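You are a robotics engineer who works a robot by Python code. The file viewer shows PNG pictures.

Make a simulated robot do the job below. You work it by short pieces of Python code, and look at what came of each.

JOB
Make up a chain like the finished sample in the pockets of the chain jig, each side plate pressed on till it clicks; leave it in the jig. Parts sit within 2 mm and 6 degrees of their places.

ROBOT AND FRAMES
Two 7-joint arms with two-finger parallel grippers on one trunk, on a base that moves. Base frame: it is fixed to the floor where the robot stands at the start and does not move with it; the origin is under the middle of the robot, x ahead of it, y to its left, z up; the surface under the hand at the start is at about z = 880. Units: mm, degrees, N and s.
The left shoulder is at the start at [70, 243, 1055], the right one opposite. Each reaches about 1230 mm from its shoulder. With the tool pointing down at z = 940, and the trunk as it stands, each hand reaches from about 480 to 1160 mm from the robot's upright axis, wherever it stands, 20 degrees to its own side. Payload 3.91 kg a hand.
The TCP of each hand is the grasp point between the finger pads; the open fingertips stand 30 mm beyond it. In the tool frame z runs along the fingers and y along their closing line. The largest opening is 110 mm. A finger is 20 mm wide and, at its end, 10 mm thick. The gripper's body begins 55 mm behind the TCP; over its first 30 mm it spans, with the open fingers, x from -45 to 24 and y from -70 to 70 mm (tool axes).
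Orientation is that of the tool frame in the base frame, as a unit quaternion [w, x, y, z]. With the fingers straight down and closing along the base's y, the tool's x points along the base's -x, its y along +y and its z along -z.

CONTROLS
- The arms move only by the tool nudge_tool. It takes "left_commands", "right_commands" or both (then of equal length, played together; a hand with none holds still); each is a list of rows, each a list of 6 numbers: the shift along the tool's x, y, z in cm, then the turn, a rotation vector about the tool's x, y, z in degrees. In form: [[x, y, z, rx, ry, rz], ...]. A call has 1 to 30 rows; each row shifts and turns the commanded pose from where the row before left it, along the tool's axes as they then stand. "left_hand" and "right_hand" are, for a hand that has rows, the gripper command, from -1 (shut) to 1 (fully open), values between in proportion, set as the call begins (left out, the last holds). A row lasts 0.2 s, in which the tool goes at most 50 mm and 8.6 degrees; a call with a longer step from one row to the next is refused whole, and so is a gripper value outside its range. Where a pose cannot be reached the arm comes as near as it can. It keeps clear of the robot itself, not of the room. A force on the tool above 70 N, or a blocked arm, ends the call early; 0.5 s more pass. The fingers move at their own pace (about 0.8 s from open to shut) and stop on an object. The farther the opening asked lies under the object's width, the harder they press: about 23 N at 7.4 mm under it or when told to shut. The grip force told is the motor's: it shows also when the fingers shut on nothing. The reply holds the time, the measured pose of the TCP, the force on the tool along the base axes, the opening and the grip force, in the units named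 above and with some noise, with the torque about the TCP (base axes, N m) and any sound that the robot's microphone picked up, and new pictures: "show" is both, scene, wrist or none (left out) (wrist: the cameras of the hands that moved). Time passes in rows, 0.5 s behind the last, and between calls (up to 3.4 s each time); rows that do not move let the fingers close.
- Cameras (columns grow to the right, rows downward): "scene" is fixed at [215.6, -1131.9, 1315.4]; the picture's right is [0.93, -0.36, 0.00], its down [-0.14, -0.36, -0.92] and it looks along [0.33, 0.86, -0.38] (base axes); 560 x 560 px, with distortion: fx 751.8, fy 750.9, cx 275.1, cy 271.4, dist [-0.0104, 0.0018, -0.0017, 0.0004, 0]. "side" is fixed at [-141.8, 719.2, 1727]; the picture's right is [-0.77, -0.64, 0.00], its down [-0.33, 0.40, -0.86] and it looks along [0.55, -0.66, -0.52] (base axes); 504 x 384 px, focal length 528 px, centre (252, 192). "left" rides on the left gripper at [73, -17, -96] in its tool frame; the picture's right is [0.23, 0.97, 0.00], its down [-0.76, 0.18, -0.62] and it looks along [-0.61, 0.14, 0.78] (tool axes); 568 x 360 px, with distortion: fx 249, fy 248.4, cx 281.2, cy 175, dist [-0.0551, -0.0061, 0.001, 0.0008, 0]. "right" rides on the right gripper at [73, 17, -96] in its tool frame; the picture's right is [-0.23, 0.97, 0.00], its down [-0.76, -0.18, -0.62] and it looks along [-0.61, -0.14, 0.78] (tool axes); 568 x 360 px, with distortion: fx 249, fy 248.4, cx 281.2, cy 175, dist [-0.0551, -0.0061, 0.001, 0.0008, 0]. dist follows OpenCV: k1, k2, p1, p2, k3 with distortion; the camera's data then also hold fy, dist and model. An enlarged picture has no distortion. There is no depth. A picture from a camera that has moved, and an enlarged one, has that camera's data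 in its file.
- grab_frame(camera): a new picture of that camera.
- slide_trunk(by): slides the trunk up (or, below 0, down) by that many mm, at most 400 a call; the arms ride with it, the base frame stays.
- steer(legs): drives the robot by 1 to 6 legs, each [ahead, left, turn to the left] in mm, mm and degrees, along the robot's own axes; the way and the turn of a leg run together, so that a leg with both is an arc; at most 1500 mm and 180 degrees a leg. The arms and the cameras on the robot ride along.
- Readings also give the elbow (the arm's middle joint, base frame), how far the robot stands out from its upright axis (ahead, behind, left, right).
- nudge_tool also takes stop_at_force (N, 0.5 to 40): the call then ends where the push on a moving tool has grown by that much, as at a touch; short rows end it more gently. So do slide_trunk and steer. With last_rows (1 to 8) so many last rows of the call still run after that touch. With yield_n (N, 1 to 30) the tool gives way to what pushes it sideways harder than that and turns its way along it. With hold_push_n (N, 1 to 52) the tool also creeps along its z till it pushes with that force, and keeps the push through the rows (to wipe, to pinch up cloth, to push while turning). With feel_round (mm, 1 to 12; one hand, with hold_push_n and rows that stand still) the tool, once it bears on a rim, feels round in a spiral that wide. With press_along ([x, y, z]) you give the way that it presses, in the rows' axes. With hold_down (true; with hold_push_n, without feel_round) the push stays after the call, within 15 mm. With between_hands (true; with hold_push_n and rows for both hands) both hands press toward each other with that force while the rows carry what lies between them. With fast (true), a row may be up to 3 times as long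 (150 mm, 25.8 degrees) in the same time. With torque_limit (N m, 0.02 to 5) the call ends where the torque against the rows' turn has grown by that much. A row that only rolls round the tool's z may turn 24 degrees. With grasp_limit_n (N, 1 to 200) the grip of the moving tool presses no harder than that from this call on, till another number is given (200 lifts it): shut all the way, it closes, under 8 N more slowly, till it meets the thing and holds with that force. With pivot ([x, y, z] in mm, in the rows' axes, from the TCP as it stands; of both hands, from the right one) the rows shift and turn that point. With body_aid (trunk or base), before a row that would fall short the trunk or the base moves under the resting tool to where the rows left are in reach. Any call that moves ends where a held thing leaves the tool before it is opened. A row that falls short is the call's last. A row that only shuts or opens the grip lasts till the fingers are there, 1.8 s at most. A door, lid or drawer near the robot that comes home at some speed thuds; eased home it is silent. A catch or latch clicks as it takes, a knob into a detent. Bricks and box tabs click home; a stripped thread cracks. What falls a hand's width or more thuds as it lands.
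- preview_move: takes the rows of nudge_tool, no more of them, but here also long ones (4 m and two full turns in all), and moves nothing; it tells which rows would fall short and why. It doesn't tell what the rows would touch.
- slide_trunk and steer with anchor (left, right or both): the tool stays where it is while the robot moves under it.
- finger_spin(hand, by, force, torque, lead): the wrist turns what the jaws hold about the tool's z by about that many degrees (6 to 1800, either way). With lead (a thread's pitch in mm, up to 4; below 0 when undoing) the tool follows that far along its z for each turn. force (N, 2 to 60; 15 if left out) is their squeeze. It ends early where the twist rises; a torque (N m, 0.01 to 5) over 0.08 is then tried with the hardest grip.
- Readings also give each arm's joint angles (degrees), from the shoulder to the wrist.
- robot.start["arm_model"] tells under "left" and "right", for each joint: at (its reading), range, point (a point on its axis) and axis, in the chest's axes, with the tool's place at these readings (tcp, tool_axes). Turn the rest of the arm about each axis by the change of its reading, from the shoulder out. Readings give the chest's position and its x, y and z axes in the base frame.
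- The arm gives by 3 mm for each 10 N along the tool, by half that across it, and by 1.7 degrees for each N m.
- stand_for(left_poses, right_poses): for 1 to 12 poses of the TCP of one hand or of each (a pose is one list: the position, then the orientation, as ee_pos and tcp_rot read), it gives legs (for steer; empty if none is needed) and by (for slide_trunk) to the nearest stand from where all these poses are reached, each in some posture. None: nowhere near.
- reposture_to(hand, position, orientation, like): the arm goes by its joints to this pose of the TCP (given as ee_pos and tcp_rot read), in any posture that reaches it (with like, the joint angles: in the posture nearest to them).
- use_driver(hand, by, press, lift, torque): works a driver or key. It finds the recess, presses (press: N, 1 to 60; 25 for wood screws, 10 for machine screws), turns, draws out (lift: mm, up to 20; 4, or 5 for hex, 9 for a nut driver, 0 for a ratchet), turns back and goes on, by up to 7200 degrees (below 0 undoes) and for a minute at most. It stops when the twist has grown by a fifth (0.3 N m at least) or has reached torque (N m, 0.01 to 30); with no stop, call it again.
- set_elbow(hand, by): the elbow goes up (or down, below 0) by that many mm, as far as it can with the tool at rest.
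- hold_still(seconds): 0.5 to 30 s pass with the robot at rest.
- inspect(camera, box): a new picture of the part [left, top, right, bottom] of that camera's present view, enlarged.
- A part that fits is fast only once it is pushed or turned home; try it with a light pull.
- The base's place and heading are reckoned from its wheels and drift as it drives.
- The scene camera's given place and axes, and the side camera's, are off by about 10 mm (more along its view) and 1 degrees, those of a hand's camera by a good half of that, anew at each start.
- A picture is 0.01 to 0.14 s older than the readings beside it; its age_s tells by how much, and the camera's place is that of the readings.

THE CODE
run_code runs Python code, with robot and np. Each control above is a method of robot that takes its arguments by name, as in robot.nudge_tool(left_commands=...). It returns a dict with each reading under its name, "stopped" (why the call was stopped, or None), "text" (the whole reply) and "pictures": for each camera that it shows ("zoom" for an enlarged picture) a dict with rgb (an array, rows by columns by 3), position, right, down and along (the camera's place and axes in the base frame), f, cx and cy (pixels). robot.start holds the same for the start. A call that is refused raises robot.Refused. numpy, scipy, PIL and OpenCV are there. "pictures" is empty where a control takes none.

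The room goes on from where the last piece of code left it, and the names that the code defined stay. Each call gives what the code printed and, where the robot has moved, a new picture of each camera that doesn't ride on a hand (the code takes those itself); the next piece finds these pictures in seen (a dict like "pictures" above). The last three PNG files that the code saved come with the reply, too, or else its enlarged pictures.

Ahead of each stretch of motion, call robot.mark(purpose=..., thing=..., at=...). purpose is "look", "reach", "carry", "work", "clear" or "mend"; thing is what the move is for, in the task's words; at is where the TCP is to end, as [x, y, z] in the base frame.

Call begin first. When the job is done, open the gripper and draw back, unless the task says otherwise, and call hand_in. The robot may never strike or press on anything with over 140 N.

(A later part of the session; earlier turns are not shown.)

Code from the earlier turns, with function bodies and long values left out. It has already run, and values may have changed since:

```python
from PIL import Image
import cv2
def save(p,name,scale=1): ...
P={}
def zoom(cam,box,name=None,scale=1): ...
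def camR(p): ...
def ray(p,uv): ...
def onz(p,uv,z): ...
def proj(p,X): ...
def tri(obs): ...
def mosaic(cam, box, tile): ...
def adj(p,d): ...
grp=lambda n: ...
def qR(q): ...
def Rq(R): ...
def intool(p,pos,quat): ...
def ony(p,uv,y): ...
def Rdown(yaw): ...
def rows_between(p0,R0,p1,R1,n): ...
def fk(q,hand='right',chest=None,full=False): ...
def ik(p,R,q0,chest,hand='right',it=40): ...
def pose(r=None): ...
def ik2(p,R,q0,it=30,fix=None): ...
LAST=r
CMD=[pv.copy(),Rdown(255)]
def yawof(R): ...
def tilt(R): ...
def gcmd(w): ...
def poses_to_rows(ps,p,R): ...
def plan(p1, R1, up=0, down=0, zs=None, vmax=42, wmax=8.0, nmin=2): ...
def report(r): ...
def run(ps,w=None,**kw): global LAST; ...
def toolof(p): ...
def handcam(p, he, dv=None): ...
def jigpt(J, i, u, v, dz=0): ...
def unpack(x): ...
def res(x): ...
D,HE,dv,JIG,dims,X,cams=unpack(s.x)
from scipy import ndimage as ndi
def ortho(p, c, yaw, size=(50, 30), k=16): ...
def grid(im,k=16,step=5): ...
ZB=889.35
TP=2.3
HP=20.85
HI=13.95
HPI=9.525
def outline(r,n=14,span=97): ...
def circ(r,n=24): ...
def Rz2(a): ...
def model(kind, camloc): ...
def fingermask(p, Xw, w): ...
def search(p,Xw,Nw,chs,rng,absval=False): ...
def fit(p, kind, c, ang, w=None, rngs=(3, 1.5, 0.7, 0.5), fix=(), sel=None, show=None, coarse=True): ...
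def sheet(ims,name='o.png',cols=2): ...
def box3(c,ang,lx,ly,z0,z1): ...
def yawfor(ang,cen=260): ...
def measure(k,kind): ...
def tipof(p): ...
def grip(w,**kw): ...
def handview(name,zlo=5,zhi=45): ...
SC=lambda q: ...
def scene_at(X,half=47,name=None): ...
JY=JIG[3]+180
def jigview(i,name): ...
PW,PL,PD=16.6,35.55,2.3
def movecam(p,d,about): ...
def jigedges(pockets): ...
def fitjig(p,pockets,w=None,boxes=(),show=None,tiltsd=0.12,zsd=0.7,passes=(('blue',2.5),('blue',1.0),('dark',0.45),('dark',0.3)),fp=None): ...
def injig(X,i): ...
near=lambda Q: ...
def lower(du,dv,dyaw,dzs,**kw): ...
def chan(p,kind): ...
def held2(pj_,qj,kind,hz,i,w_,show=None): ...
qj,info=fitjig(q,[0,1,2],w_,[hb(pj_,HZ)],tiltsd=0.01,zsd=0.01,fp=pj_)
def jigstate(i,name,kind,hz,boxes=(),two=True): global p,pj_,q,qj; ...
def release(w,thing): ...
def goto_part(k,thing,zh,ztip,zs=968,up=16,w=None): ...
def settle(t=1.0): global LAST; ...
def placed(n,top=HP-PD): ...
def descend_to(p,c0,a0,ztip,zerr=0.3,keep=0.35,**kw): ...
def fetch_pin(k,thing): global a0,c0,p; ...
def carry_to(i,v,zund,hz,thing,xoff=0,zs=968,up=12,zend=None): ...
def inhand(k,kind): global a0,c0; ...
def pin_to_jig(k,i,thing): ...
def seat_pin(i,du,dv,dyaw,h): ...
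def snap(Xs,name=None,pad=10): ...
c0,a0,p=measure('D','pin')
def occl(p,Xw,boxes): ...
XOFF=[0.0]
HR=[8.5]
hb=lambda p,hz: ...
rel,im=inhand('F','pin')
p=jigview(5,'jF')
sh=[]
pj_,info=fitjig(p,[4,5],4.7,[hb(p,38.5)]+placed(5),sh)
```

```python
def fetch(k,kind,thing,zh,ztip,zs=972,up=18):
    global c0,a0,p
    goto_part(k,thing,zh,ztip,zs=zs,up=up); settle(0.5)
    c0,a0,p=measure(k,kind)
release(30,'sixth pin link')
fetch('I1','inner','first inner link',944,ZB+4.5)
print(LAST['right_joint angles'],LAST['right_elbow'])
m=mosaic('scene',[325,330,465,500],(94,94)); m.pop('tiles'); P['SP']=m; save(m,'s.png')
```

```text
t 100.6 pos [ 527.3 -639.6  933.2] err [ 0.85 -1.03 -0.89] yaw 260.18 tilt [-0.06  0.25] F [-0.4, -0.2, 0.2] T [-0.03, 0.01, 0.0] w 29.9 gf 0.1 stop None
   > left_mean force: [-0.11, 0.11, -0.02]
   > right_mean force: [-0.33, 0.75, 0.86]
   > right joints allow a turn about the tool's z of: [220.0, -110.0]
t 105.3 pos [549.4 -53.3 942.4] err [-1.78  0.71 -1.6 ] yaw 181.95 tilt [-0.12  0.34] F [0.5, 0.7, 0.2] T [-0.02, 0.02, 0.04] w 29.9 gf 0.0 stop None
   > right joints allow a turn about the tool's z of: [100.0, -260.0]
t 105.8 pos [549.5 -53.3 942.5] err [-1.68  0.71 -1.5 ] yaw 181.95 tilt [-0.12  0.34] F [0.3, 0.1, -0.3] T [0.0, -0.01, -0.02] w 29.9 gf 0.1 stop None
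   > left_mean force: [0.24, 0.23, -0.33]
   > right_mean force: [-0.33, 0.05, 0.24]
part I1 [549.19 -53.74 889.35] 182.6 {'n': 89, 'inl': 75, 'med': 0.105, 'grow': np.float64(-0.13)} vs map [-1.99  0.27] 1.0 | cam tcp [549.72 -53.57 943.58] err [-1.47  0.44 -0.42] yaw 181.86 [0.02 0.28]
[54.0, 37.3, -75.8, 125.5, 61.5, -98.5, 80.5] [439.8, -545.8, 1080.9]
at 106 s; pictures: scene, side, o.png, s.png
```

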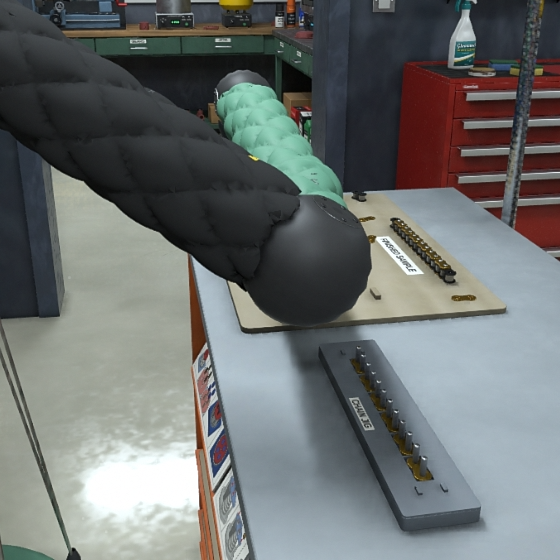

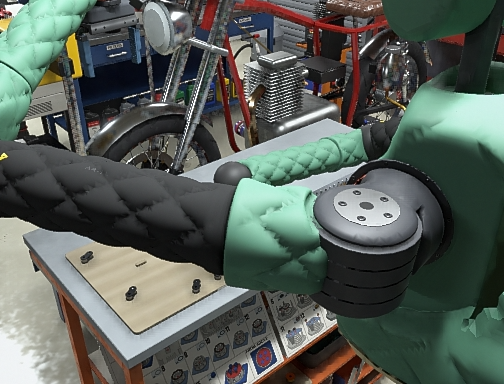

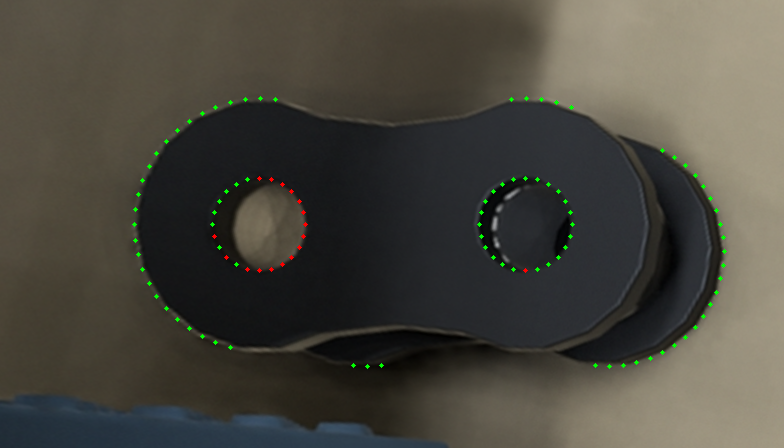

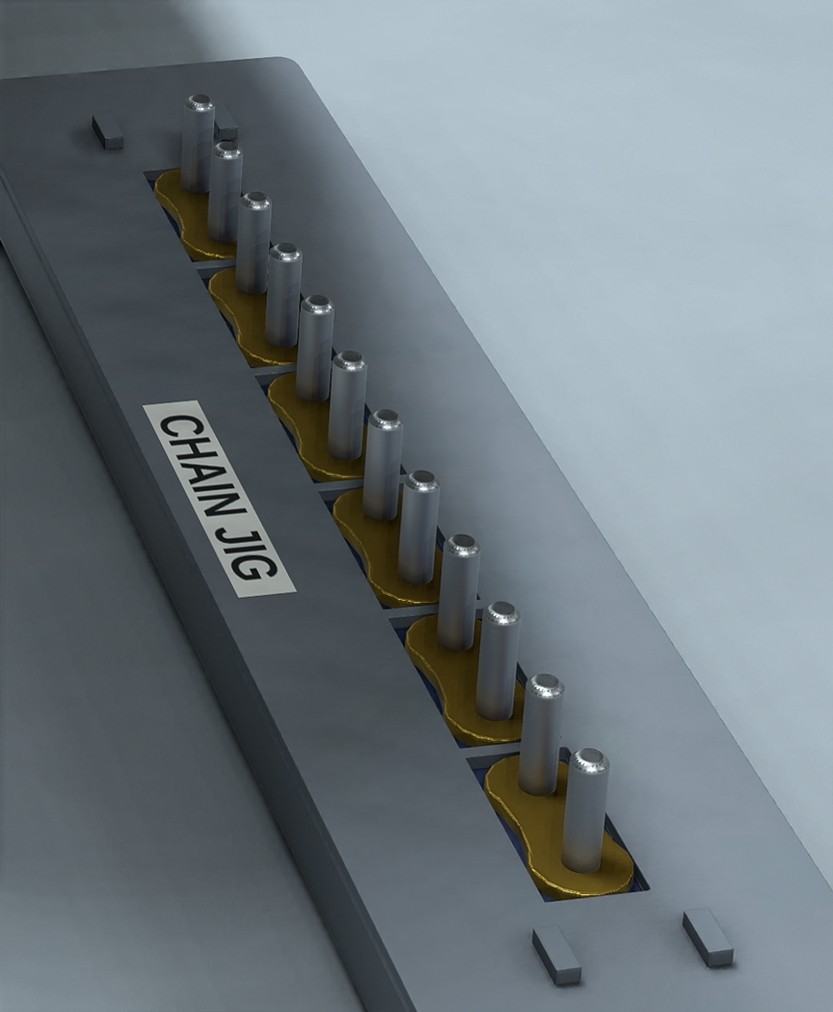

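```python
ZPT=JIG[2]-PD+HP+0.2
qs=movecam(SC(P['SP']),np.array([0.15,0,0,0,0,0]),jigpt(JIG,2,0,0))
def pinpos(n): return jigpt(JIG,n//2,0,HPI if n%2==0 else -HPI)
def findtop(cam,X,rng=2.0,show=None):
    k=20; im=ortho(cam,X,JIG[3],(12,12),k); g_=cv2.GaussianBlur(np.log(im.astype(np.float32).mean(2)+15),(0,0),1.5)
    gx,gy=cv2.Sobel(g_,cv2.CV_32F,1,0),cv2.Sobel(g_,cv2.CV_32F,0,1); th=np.linspace(0,2*np.pi,48,endpoint=False); best=(-1e9,)
    o_=np.arange(-rng,rng+0.01,0.05); U,W_=np.meshgrid(o_,o_)
    for rad in(1.45,1.55):
        xs=120+k*(U[...,None]+rad*np.cos(th)); ys=120+k*(W_[...,None]+rad*np.sin(th))
        rg=ndi.map_coordinates(gx,[ys,xs],order=1)*np.cos(th)+ndi.map_coordinates(gy,[ys,xs],order=1)*np.sin(th)
        sc=np.abs(np.clip(rg,-0.25,0.25).mean(-1)); j=np.unravel_index(np.argmax(sc),sc.shape)
        if sc[j]>best[0]: best=(sc[j],U[j],W_[j])
    if show is not None:
        cv2.circle(im,(int(120+k*best[1]),int(120+k*best[2])),int(1.5*k),(0,255,0),1); cv2.drawMarker(im,(120,120),(255,0,0),cv2.MARKER_CROSS,8); show.append(im)
    return np.array([best[2],best[1]])   # u, v offset
sh=[]; PO=np.array([findtop(qs,np.r_[pinpos(n)[:2],ZPT],show=sh) for n in range(12)]); print(PO.T,PO.mean(0)); sheet(sh,cols=6)
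```

```text
[[0.7  0.35 0.35 0.3  0.45 0.35 0.5  0.45 0.75 0.7  0.8  0.8 ]
 [1.25 0.9  0.8  0.75 1.15 1.1  1.   0.95 0.95 1.   0.55 0.55]] [0.54 0.91]
at 106 s; pictures: o.png
```

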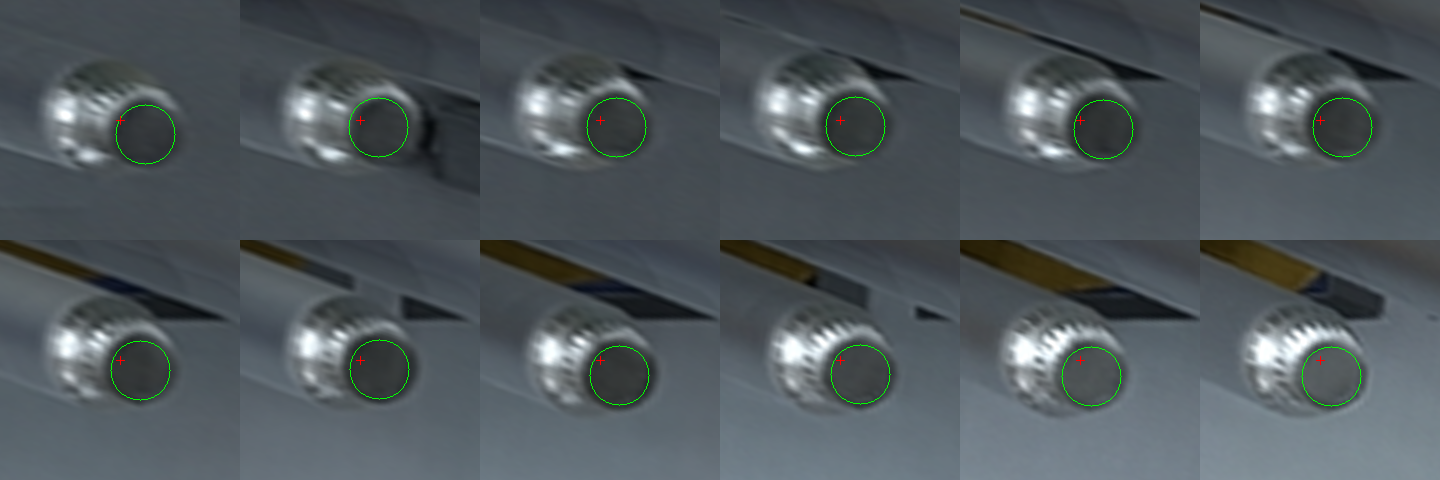

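```python
ZPT=916.9; PD=1.9; ZIN=JIG[2]-PD+TP   # underside of a seated inner link
PO=np.array([findtop(qs,np.r_[pinpos(n)[:2],ZPT]) for n in range(12)]); print(PO.T)
HR[0]=9.8
def inner_to_jig(k,j,thing,ztip):
    global rel,HZI
    descend_to(p,c0,a0,ztip); grip(0)
    assert 15<LAST['right_gripper_width']<19
    rel,im=inhand(k,'inner'); Image.fromarray(im).save('h.png'); XOFF[0]=rel[0]; HZI=0.5*(rel[2]+ztip+30-ZB)
    i,v=(j,19.05) if j<6 else (5,-19.05)
    carry_to(i,v+0.2,ZPT+11,HZI,thing,xoff=float(np.clip(rel[0],-2.5,2.5)),zs=972,zend=ZIN)
    lower(0,0,0,[2.5,5,7,8,8.4,8.45]); settle(0.5)
inner_to_jig('I1',0,'first inner link onto the end pin',ZB+4.5)
p=snap(np.array([jigpt(JIG,0,u,v+19.05,dz) for u in(-16,16) for v in(-72,30) for dz in(0,35)]),'jI0',pad=3)
sh=[]; w_=LAST['right_gripper_width']
def hbi(p,hz,h): return (p['tp']+p['tR']@[XOFF[0],0,hz],yawof(p['tR']),HPI+HR[0],HR[0],p['tp'][2]-hz,p['tp'][2]-hz+h)
pj_,info=fitjig(p,[0,1,2],w_,[hbi(p,HZI,14)]+placed(6),sh); print(info,injig(tipof(pj_),0)); sheet(sh,'j.png')
q=scene_at(jigpt(JIG,0,0,12,18),30,'s.png')
```

```text
[[0.5  0.1  0.15 0.05 0.2  0.1  0.25 0.2  0.55 0.5  0.55 0.55]
 [0.5  0.15 0.1  0.05 0.5  0.45 0.35 0.35 0.35 0.4  0.   0.05]]
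t 107.2 pos [548.8 -55.1 923.2] err [-0.9  -1.16 -0.35] yaw 182.29 tilt [-0.12  0.34] F [-0.2, -0.3, -0.4] T [-0.03, -0.03, 0.0] w 29.9 gf 0.0 stop None
   > right joints allow a turn about the tool's z of: [100.0, -260.0]
t 108.2 pos [549.1 -55.1 923.5] err [-0.6  -1.16 -0.05] yaw 182.29 tilt [-0.24  0.34] F [-0.5, 0.1, -0.7] T [0.0, 0.01, 0.02] w 17.7 gf 22.7 stop None
   > left_mean force: [-0.08, -0.12, -0.24]
   > right_mean force: [0.15, 0.12, 0.11]
   > right joints allow a turn about the tool's z of: [100.0, -260.0]
in hand [-0.81 -0.15 34.29] {'n': 46, 'inl': 41, 'med': 0.047, 'grow': np.float64(0.01)}
t 111.4 pos [ 562.9 -432.1  962. ] err [ 0.2  -1.1  -0.29] yaw 259.86 tilt [-0.1  -0.23] F [0.1, -0.1, 0.5] T [0.03, -0.01, 0.0] w 17.7 gf 22.7 stop None
   > right joints allow a turn about the tool's z of: [200.0, -140.0]
t 112.8 pos [ 562.5 -432.1  952.9] err [-0.2  -1.1  -0.94] yaw 260.27 tilt [-0.26 -0.22] F [-0.6, 0.3, -0.9] T [-0.02, 0.0, 0.01] w 17.7 gf 23.3 stop None
   > right joints allow a turn about the tool's z of: [200.0, -140.0]
t 113.3 pos [ 562.4 -432.1  952.9] err [-0.3  -1.1  -0.94] yaw 260.27 tilt [-0.26 -0.22] F [0.0, 0.9, 0.3] T [0.01, 0.0, 0.01] w 17.7 gf 23.3 stop None
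   > left_mean force: [0.19, -0.03, -0.23]
   > right_mean force: [0.0, 0.08, -0.19]
{'n': 75, 'med': 0.025, 'd': [0.9, 0.86, 0.29, -0.01, 0.0, 0.01], 'grow': 0.09} [-0.19 17.61 26.13]
at 113 s; pictures: scene, side, h.png, j.png, s.png
```

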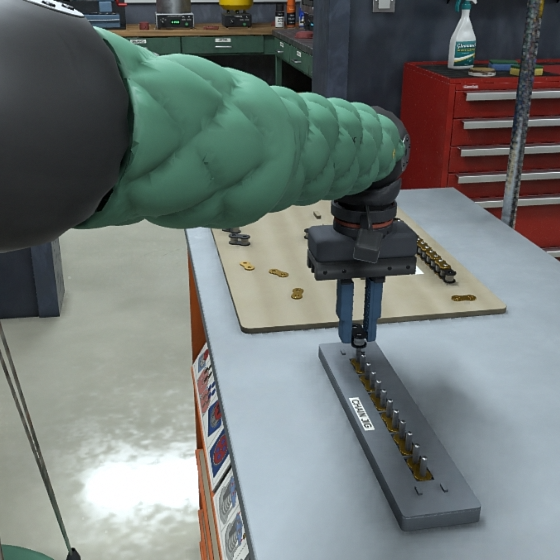

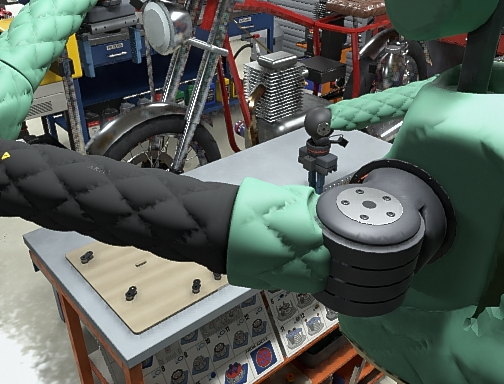

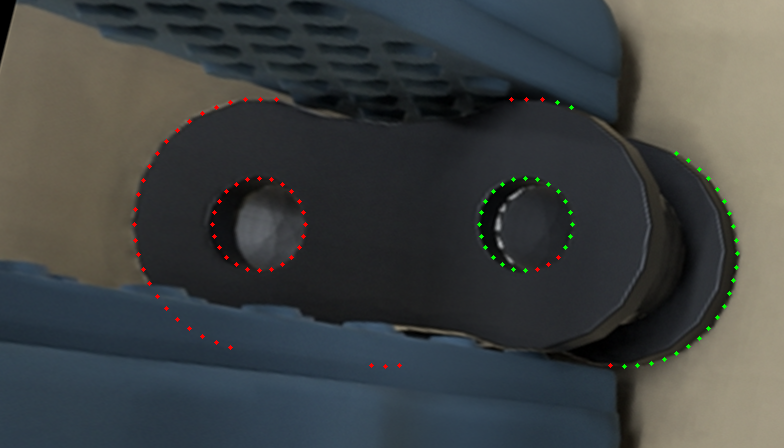

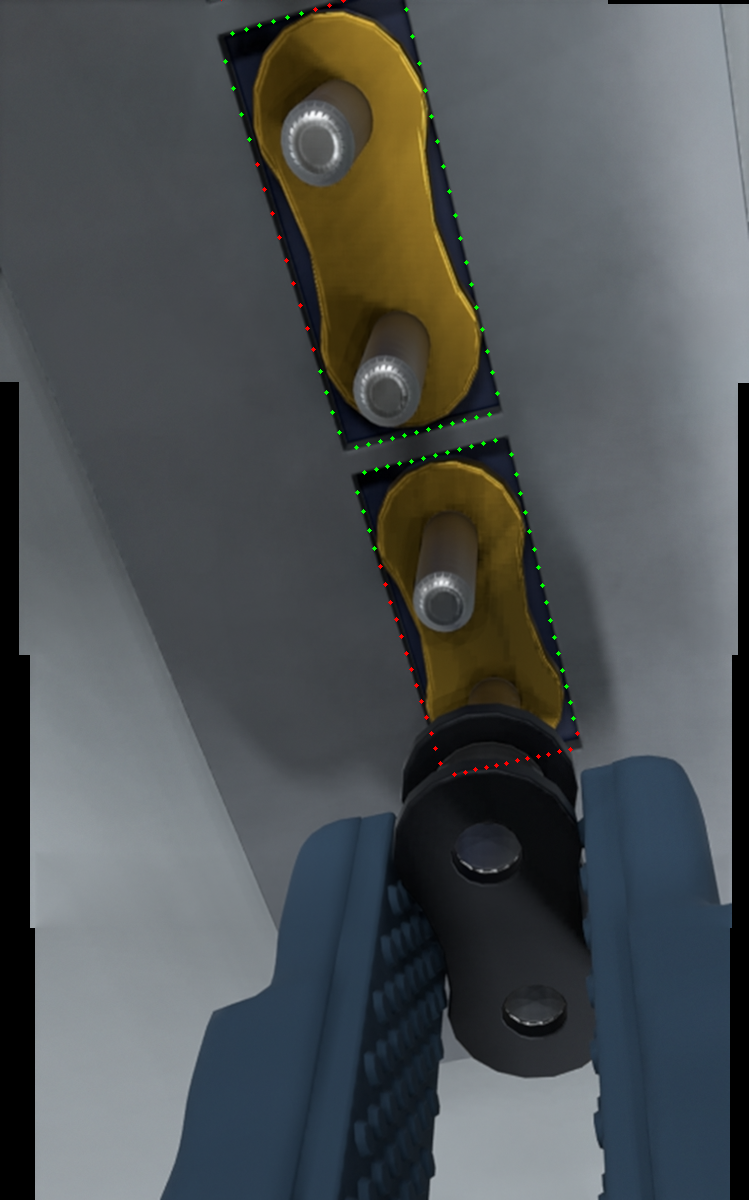

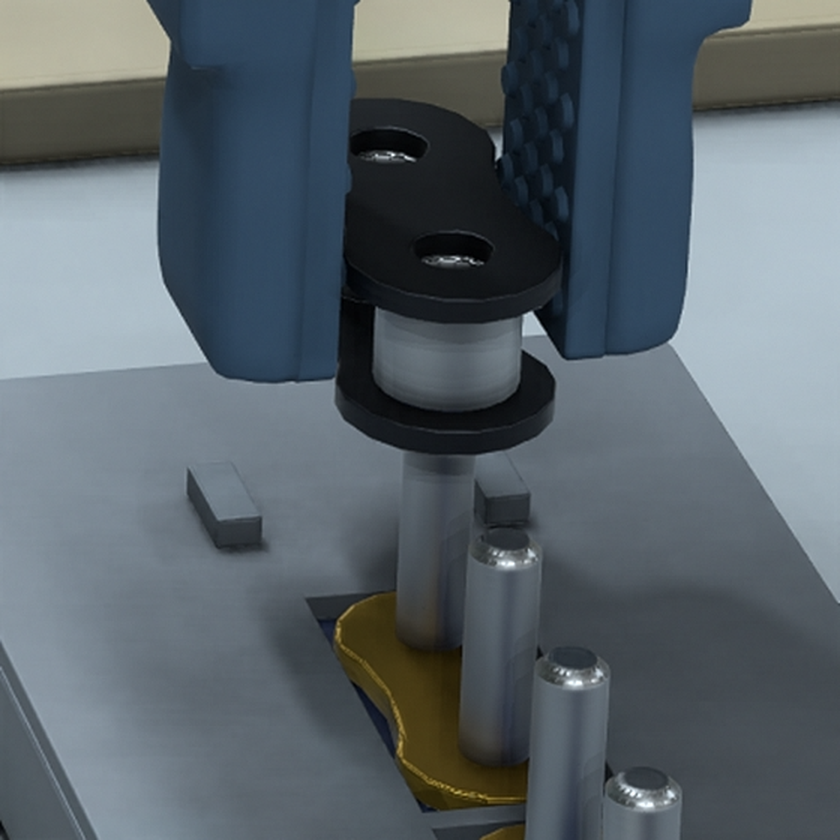

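```python
def linkstate(i,v,kind,hz,boxes,name):
    global p,pj_,qj,q
    p=snap(np.array([jigpt(JIG,i,u,vv+v,dz) for u in(-16,16) for vv in(-72,30) for dz in(0,35)]),name,pad=3); w_=LAST['right_gripper_width']
    pks=[k for k in range(i-1,i+3) if 0<=k<6]; shj=[]
    pj_,info=fitjig(p,pks,w_,[hbi(p,hz,14 if kind=='inner' else 2.5)]+list(boxes),shj); t=injig(tipof(pj_),i); cm=injig(CMD[0]-[0,0,30],i)
    print(info,'\n tip in jig',t-[0,v,0],'minus cmd',t-cm,'dyaw %.2f'%(yawof(pj_['tR'])-JY),tilt(pj_['tR']))
    q=scene_at(jigpt(JIG,i,0,v,18),47); qj=movecam(q,np.array([0.15,0,0,0,0,0]),jigpt(JIG,i,0,0))
    out=[];sh=[]
    for dz in(-1,0,1):
        c1=pj_['tp']+pj_['tR']@[XOFF[0],0,hz+dz]; row=[]
        for cam in(pj_,qj):
            cam['injig']=True; chan(cam,'gold'); chan(cam,'dark')
            c2,a2,inf=fit(dict(cam,tp=pj_['tp'],tR=pj_['tR']),kind,c1,yawof(pj_['tR']),w=w_,fix=('ang',),sel=near,coarse=False,rngs=(2,1,0.5) if cam is pj_ else (3,1.2,0.5),show=sh if dz==0 else None)
            row.append(injig(c2,i)-[0,v,0])
            if dz==0: print('   ',inf,row[-1],'in tool',pj_['tR'].T@(c2-pj_['tp']))
        out.append(row)
    out=np.array(out); d=out[:,0,1]-out[:,1,1]; k=np.polyfit([-1,0,1],d,1); t=-k[1]/k[0]
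    print('  two-view: hz',round(hz+t,2),'hand',out[1,0]+t*(out[2,0]-out[0,0])/2,'scene',out[1,1]+t*(out[2,1]-out[0,1])/2,' pin top',ZPT-JIG[2])
    sheet(sh); return out
out=linkstate(0,19.05,'inner',HZI,placed(6),'jI0')
```

```text
{'n': 75, 'med': 0.023, 'd': [0.9, 0.86, 0.28, -0.01, 0.0, 0.01], 'grow': 0.09} 
 tip in jig [-0.19 -1.43 26.12] minus cmd [ 0.71 -0.37  0.01] dyaw 0.30 [-0.12 -0.09]
    {'n': 35, 'inl': 24, 'med': 0.059, 'grow': np.float64(-0.06)} [-0.06 -0.51 21.72] in tool [-0.93 -0.15 34.39]
    {'n': 42, 'inl': 39, 'med': 0.079, 'grow': np.float64(-0.13)} [ 0.08 -0.19 21.72] in tool [-1.25 -0.29 34.39]
  two-view: hz 34.15 hand [-0.09 -0.63 21.96] scene [-0.06 -0.63 21.96]  pin top 19.16137000812978
at 113 s; pictures: o.png
```

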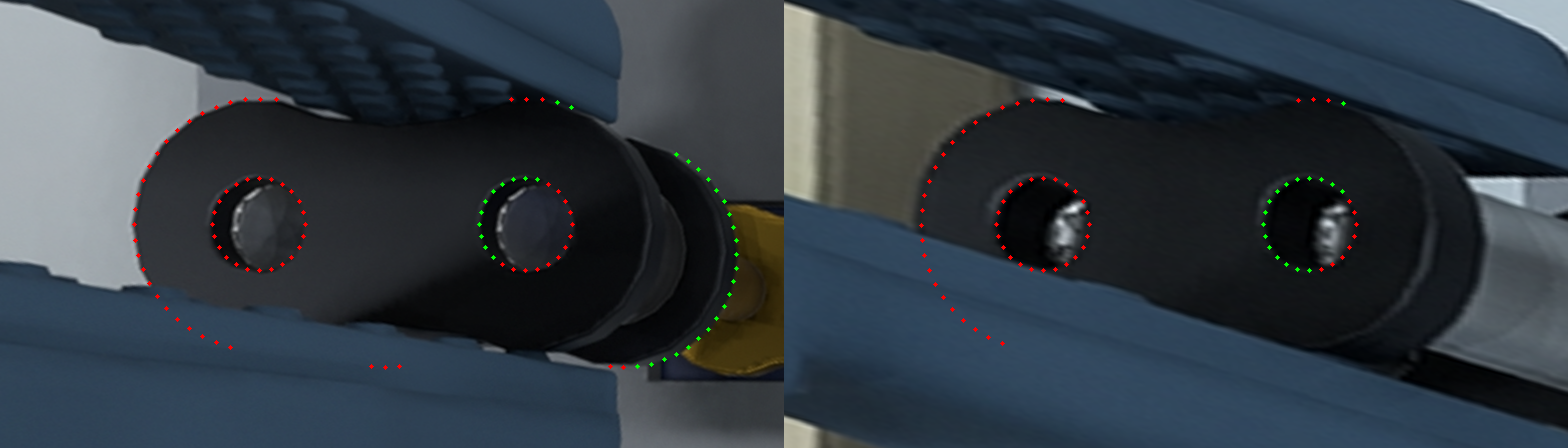

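```python
def resync():
    p_,R_=pose(); g=handcam(robot.grab_frame(camera='right')['pictures']['right'],HE)
    CMD[0]=0.5*(p_+g['tp']); print('CMD reset to',CMD[0])
def seat_inner(i,v,du,dv,dyaw,h,name='s.png'):
    gap=h-(ZPT-JIG[2]); tot=h-(ZIN-JIG[2])
    r=lower(du,dv,dyaw,[0.4,gap-0.8,gap+0.6,gap+2.2,gap+5,gap+9.5,gap+14,tot-1.5,tot+0.3,tot+1.0,tot+1.0,tot+1.0],stop_at_force=10)
    if r['stopped']: resync()
    scene_at(jigpt(JIG,i,0,v,10),32,name)
seat_inner(0,19.05,0.3,0.45,-0.15,21.9)
```

```text
t 115.9 pos [ 563.5 -432.1  931.9] err [ 0.43 -1.49  0.56] yaw 259.86 tilt [-0.25 -0.06] F [0.8, 0.5, 1.7] T [0.02, -0.03, -0.02] w 17.7 gf 23.4 stop None
   > left_mean force: [-0.05, 0.22, 0.01]
   > right_mean force: [0.69, 0.23, 1.68]
   > right joints allow a turn about the tool's z of: [200.0, -140.0]
at 116 s; pictures: scene, side, s.png
```

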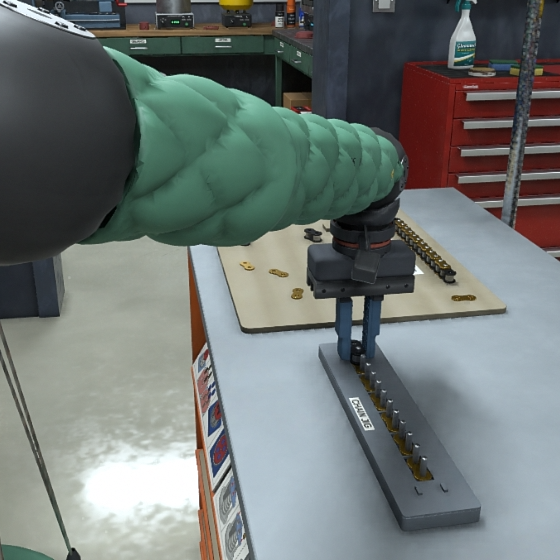

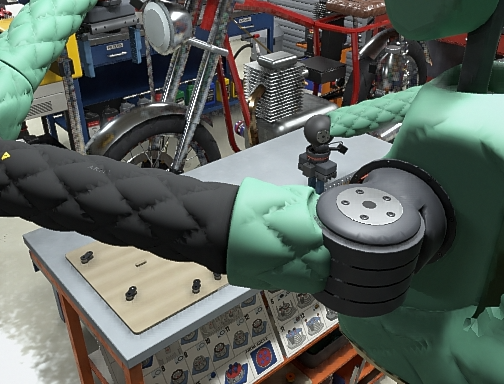

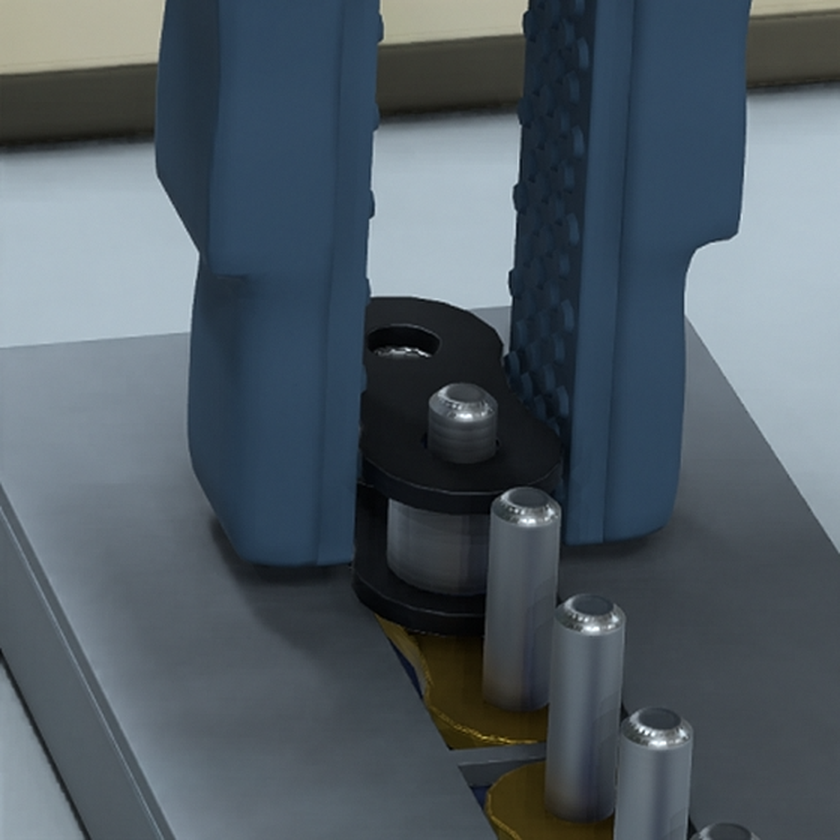

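```python
release(30,'first inner link')
fetch('I2','inner','second inner link',944,ZB+4.5,up=20)
q=scene_at(jigpt(JIG,0,0,12,10),30,'s.png')
```

```text
t 116.7 pos [ 563.  -431.2  930.5] err [-0.07 -0.59 -0.84] yaw 259.86 tilt [-0.25 -0.06] F [-0.8, 0.0, 0.0] T [-0.02, 0.02, -0.03] w 29.8 gf 0.1 stop None
   > left_mean force: [0.02, -0.14, 0.2]
   > right_mean force: [-0.3, 0.01, 0.29]
   > right joints allow a turn about the tool's z of: [200.0, -140.0]
t 120.1 pos [558.8   3.5 942.9] err [-0.16  1.11 -1.1 ] yaw 322.08 tilt [-0.29  0.22] F [0.3, -1.3, -0.7] T [0.02, 0.02, -0.01] w 29.8 gf 0.1 stop None
   > right joints allow a turn about the tool's z of: [240.0, -120.0]
t 120.6 pos [559.    3.6 943. ] err [ 0.04  1.21 -1.  ] yaw 322.08 tilt [-0.29  0.22] F [0.2, -0.4, 0.4] T [0.0, -0.02, 0.01] w 29.8 gf 0.0 stop None
   > left_mean force: [-0.41, -0.11, -0.11]
   > right_mean force: [-0.32, 0.11, 0.05]
part I2 [558.12   2.22 889.35] 322.26 {'n': 88, 'inl': 70, 'med': 0.095, 'grow': np.float64(-0.09)} vs map [-0.84 -0.17] 0.2 | cam tcp [558.82   3.7  943.8 ] err [-0.14  1.31 -0.2 ] yaw 322.04 [-0.26  0.34]
at 121 s; pictures: scene, side, o.png, s.png
```

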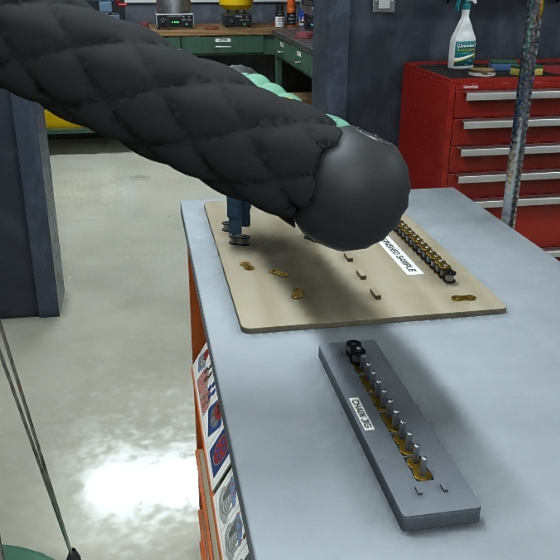

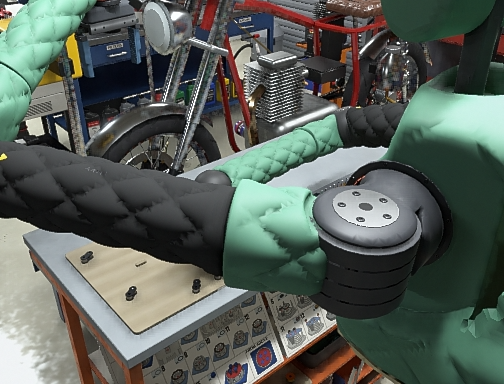

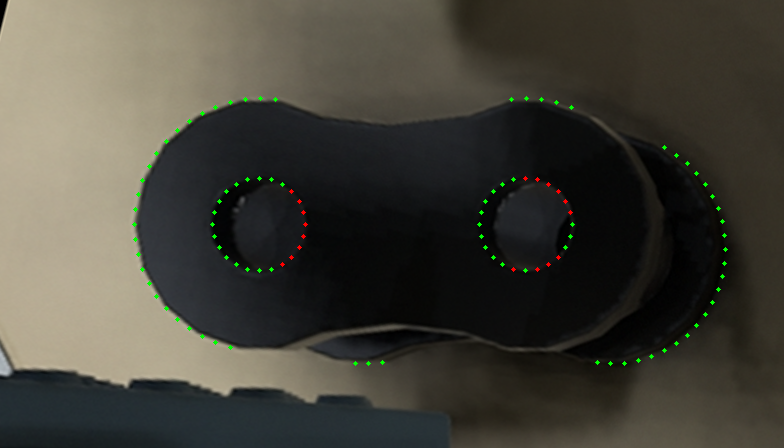

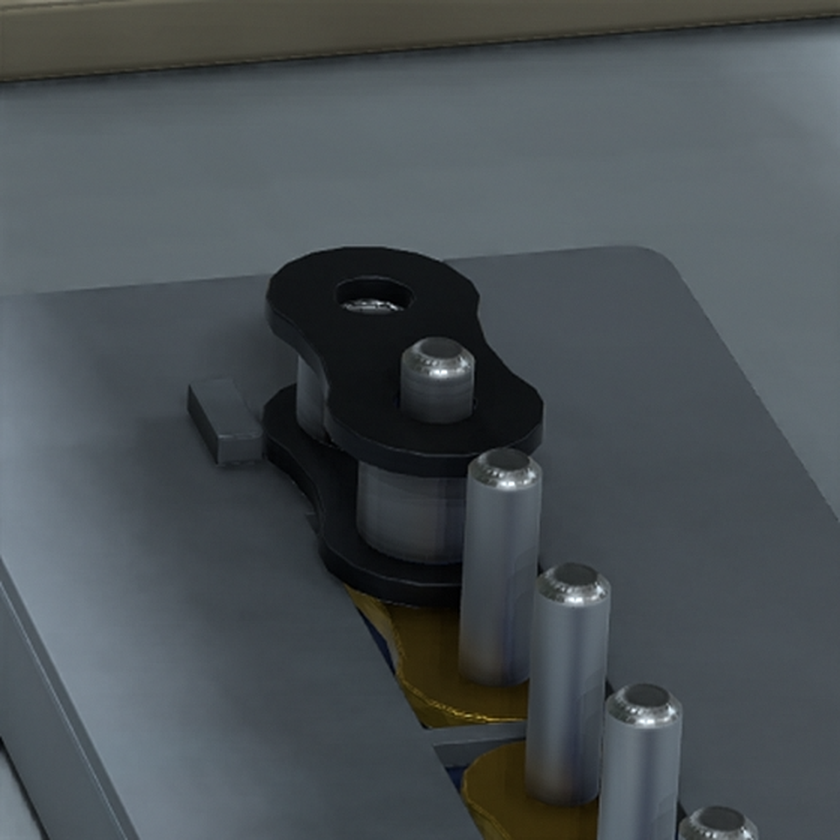

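```python
def innerboxes(n): return [(jigpt(JIG,j,0,19.05),JIG[3],19.2,9.7,ZIN,ZIN+HI) for j in range(n)]
inner_to_jig('I2',1,'second inner link onto pins 2 and 3',ZB+4.5)
out=linkstate(1,19.05,'inner',HZI,placed(6)+innerboxes(1),'jI1'); print('pins',PO[1],PO[2])
```

```text
t 121.6 pos [558.7   3.1 922.3] err [ 0.48  1.4  -1.25] yaw 322.55 tilt [-0.18  0.18] F [-0.8, -0.9, -0.8] T [-0.01, -0.02, -0.01] w 29.8 gf 0.0 stop None
   > right joints allow a turn about the tool's z of: [240.0, -120.0]
t 122.4 pos [558.4   2.1 922.7] err [ 0.18  0.4  -0.85] yaw 322.44 tilt [0.15 0.07] F [0.2, -0.3, -0.4] T [-0.03, -0.02, -0.01] w 17.7 gf 23.3 stop None
   > left_mean force: [0.4, -0.16, -0.23]
   > right_mean force: [0.01, 0.07, 0.46]
   > right joints allow a turn about the tool's z of: [240.0, -120.0]
in hand [ 0.6   0.31 33.6 ] {'n': 40, 'inl': 24, 'med': 0.119, 'grow': np.float64(-0.09)}
t 126.7 pos [ 557.8 -468.5  961.4] err [ 1.44 -1.36 -0.55] yaw 260.18 tilt [0. 0.] F [-0.4, -0.4, 0.4] T [-0.03, -0.01, 0.01] w 17.7 gf 23.0 stop None
   > right joints allow a turn about the tool's z of: [210.0, -130.0]
t 128.0 pos [ 555.8 -466.5  952.8] err [-0.56  0.64 -0.7 ] yaw 260.18 tilt [ 0.16 -0.01] F [0.0, -0.1, -1.2] T [0.01, -0.01, 0.01] w 17.7 gf 22.8 stop None
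   > right joints allow a turn about the tool's z of: [210.0, -130.0]
t 128.5 pos [ 555.9 -466.4  952.8] err [-0.46  0.74 -0.7 ] yaw 260.18 tilt [0. 0.] F [-0.7, 0.4, -0.7] T [0.02, 0.01, -0.01] w 17.7 gf 23.1 stop None
   > left_mean force: [-0.06, 0.17, -0.26]
   > right_mean force: [0.41, -0.01, -0.16]
{'n': 70, 'med': 0.02, 'd': [0.67, 0.16, 0.47, -0.01, -0.0, -0.03], 'grow': 0.08} 
 tip in jig [ 0.57  0.35 26.44] minus cmd [1.47 0.   0.68] dyaw 0.10 [0.15 0.22]
    {'n': 37, 'inl': 24, 'med': 0.076, 'grow': np.float64(-0.12)} [ 0.5   0.03 22.39] in tool [ 0.34  0.08 34.05]
    {'n': 42, 'inl': 38, 'med': 0.081, 'grow': np.float64(-0.14)} [ 0.34 -0.72 22.39] in tool [ 1.09  0.25 34.05]
  two-view: hz 34.66 hand [ 0.6   0.34 21.78] scene [ 0.69  0.35 21.78]  pin top 19.16137000812978
pins [0.1  0.15] [0.15 0.1 ]
at 129 s; pictures: scene, side, h.png, o.png
```

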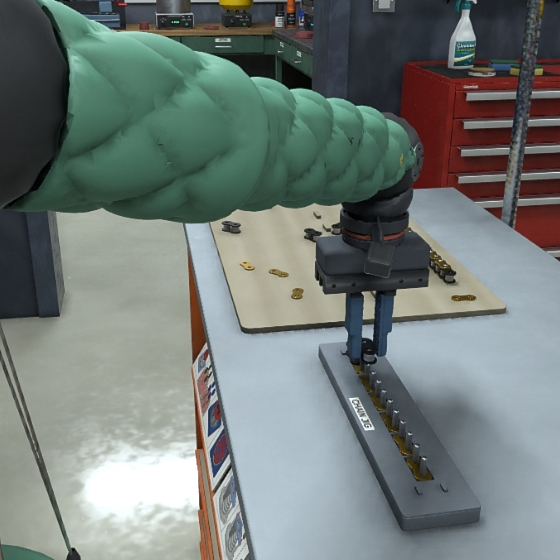

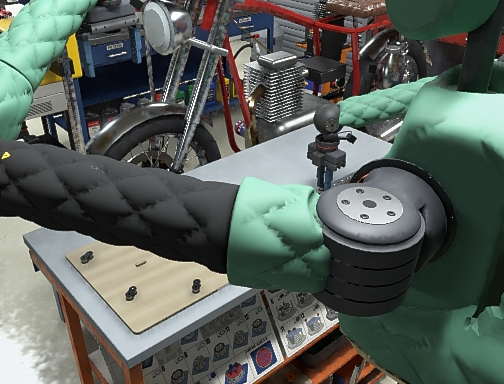

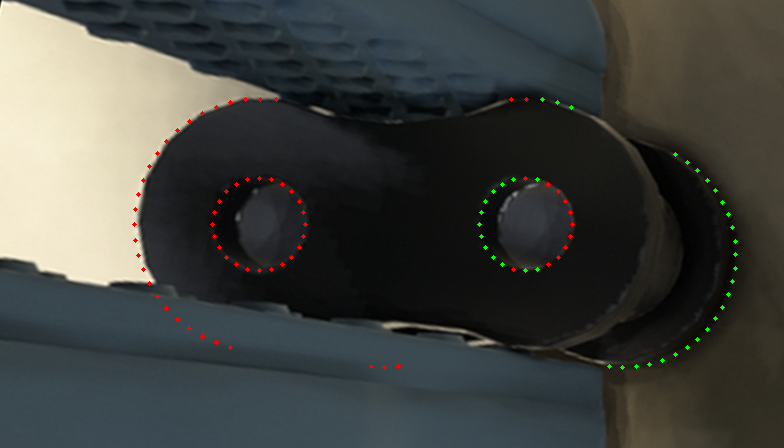

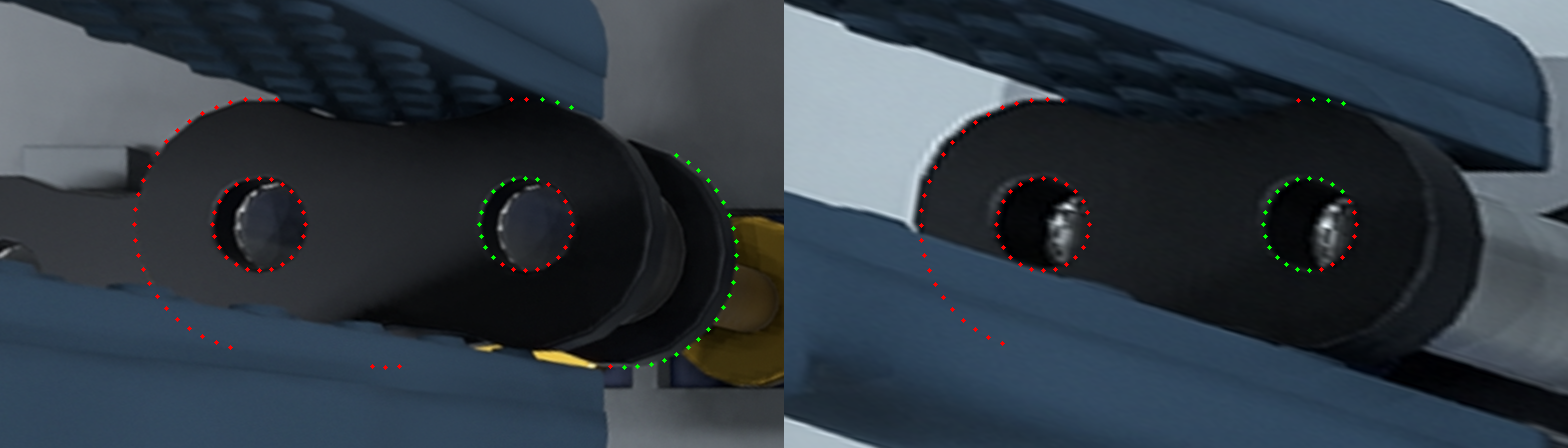

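```python
seat_inner(1,19.05,-0.25,-0.3,0,21.9)
```

```text
t 131.1 pos [ 557.1 -468.1  932.5] err [ 1.03 -0.71  1.5 ] yaw 260.18 tilt [0. 0.] F [-2.9, -1.0, 0.7] T [-0.05, 0.01, 0.0] w 17.7 gf 23.0 stop None
   > left_mean force: [-0.15, -0.19, -0.01]
   > right_mean force: [-1.35, -1.24, 0.9]
   > right joints allow a turn about the tool's z of: [210.0, -130.0]
at 131 s; pictures: scene, side, s.png
```

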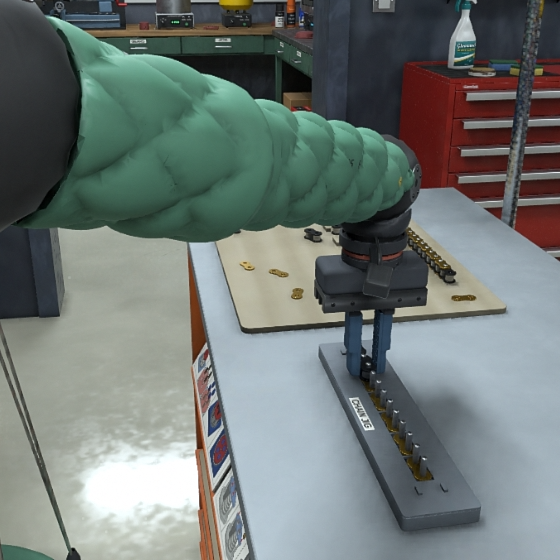

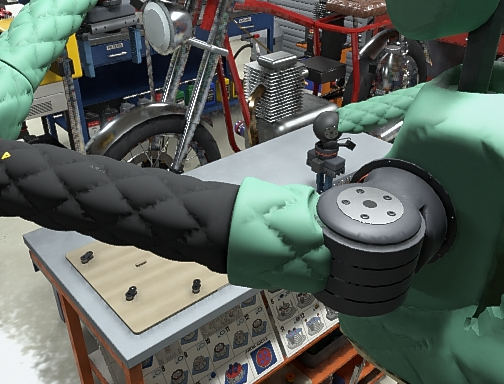

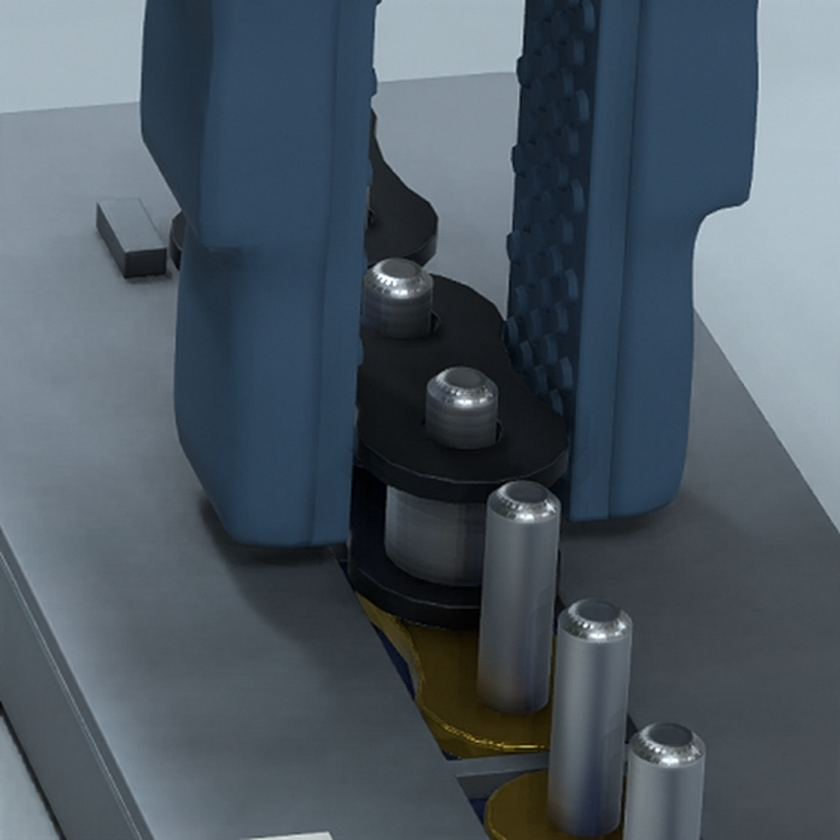

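```python
release(30,'second inner link')
fetch('I3','inner','third inner link',944,ZB+4.5,up=20)
q=scene_at(jigpt(JIG,0,0,-5,10),35,'s.png')
```

```text
t 132.1 pos [ 557.  -467.7  932. ] err [ 0.93 -0.31  1.  ] yaw 260.18 tilt [-0.09 -0.07] F [0.4, 0.3, 0.0] T [-0.04, -0.02, 0.0] w 29.5 gf 0.0 stop None
   > left_mean force: [-0.02, -0.17, 0.25]
   > right_mean force: [-0.73, -0.33, 0.42]
   > right joints allow a turn about the tool's z of: [210.0, -130.0]
t 136.6 pos [565.6  67.7 944. ] err [0.34 0.1  0.  ] yaw 306.77 tilt [-0.15  0.21] F [0.5, -1.3, -0.1] T [-0.02, 0.0, 0.01] w 29.5 gf 0.0 stop None
   > right joints allow a turn about the tool's z of: [220.0, -140.0]
t 137.1 pos [565.6  67.9 944. ] err [0.34 0.3  0.  ] yaw 306.77 tilt [-0.15  0.21] F [1.0, 0.1, 0.4] T [-0.03, 0.02, 0.01] w 29.5 gf 0.1 stop None
   > left_mean force: [0.09, -0.45, -0.15]
   > right_mean force: [-0.06, -0.34, 0.08]
part I3 [564.68  68.72 889.35] 305.98 {'n': 83, 'inl': 73, 'med': 0.087, 'grow': np.float64(-0.11)} vs map [-0.58  1.12] -0.7 | cam tcp [565.48  68.26 943.98] err [ 0.23  0.66 -0.02] yaw 306.72 [-0.2   0.31]
at 137 s; pictures: scene, side, o.png, s.png
```

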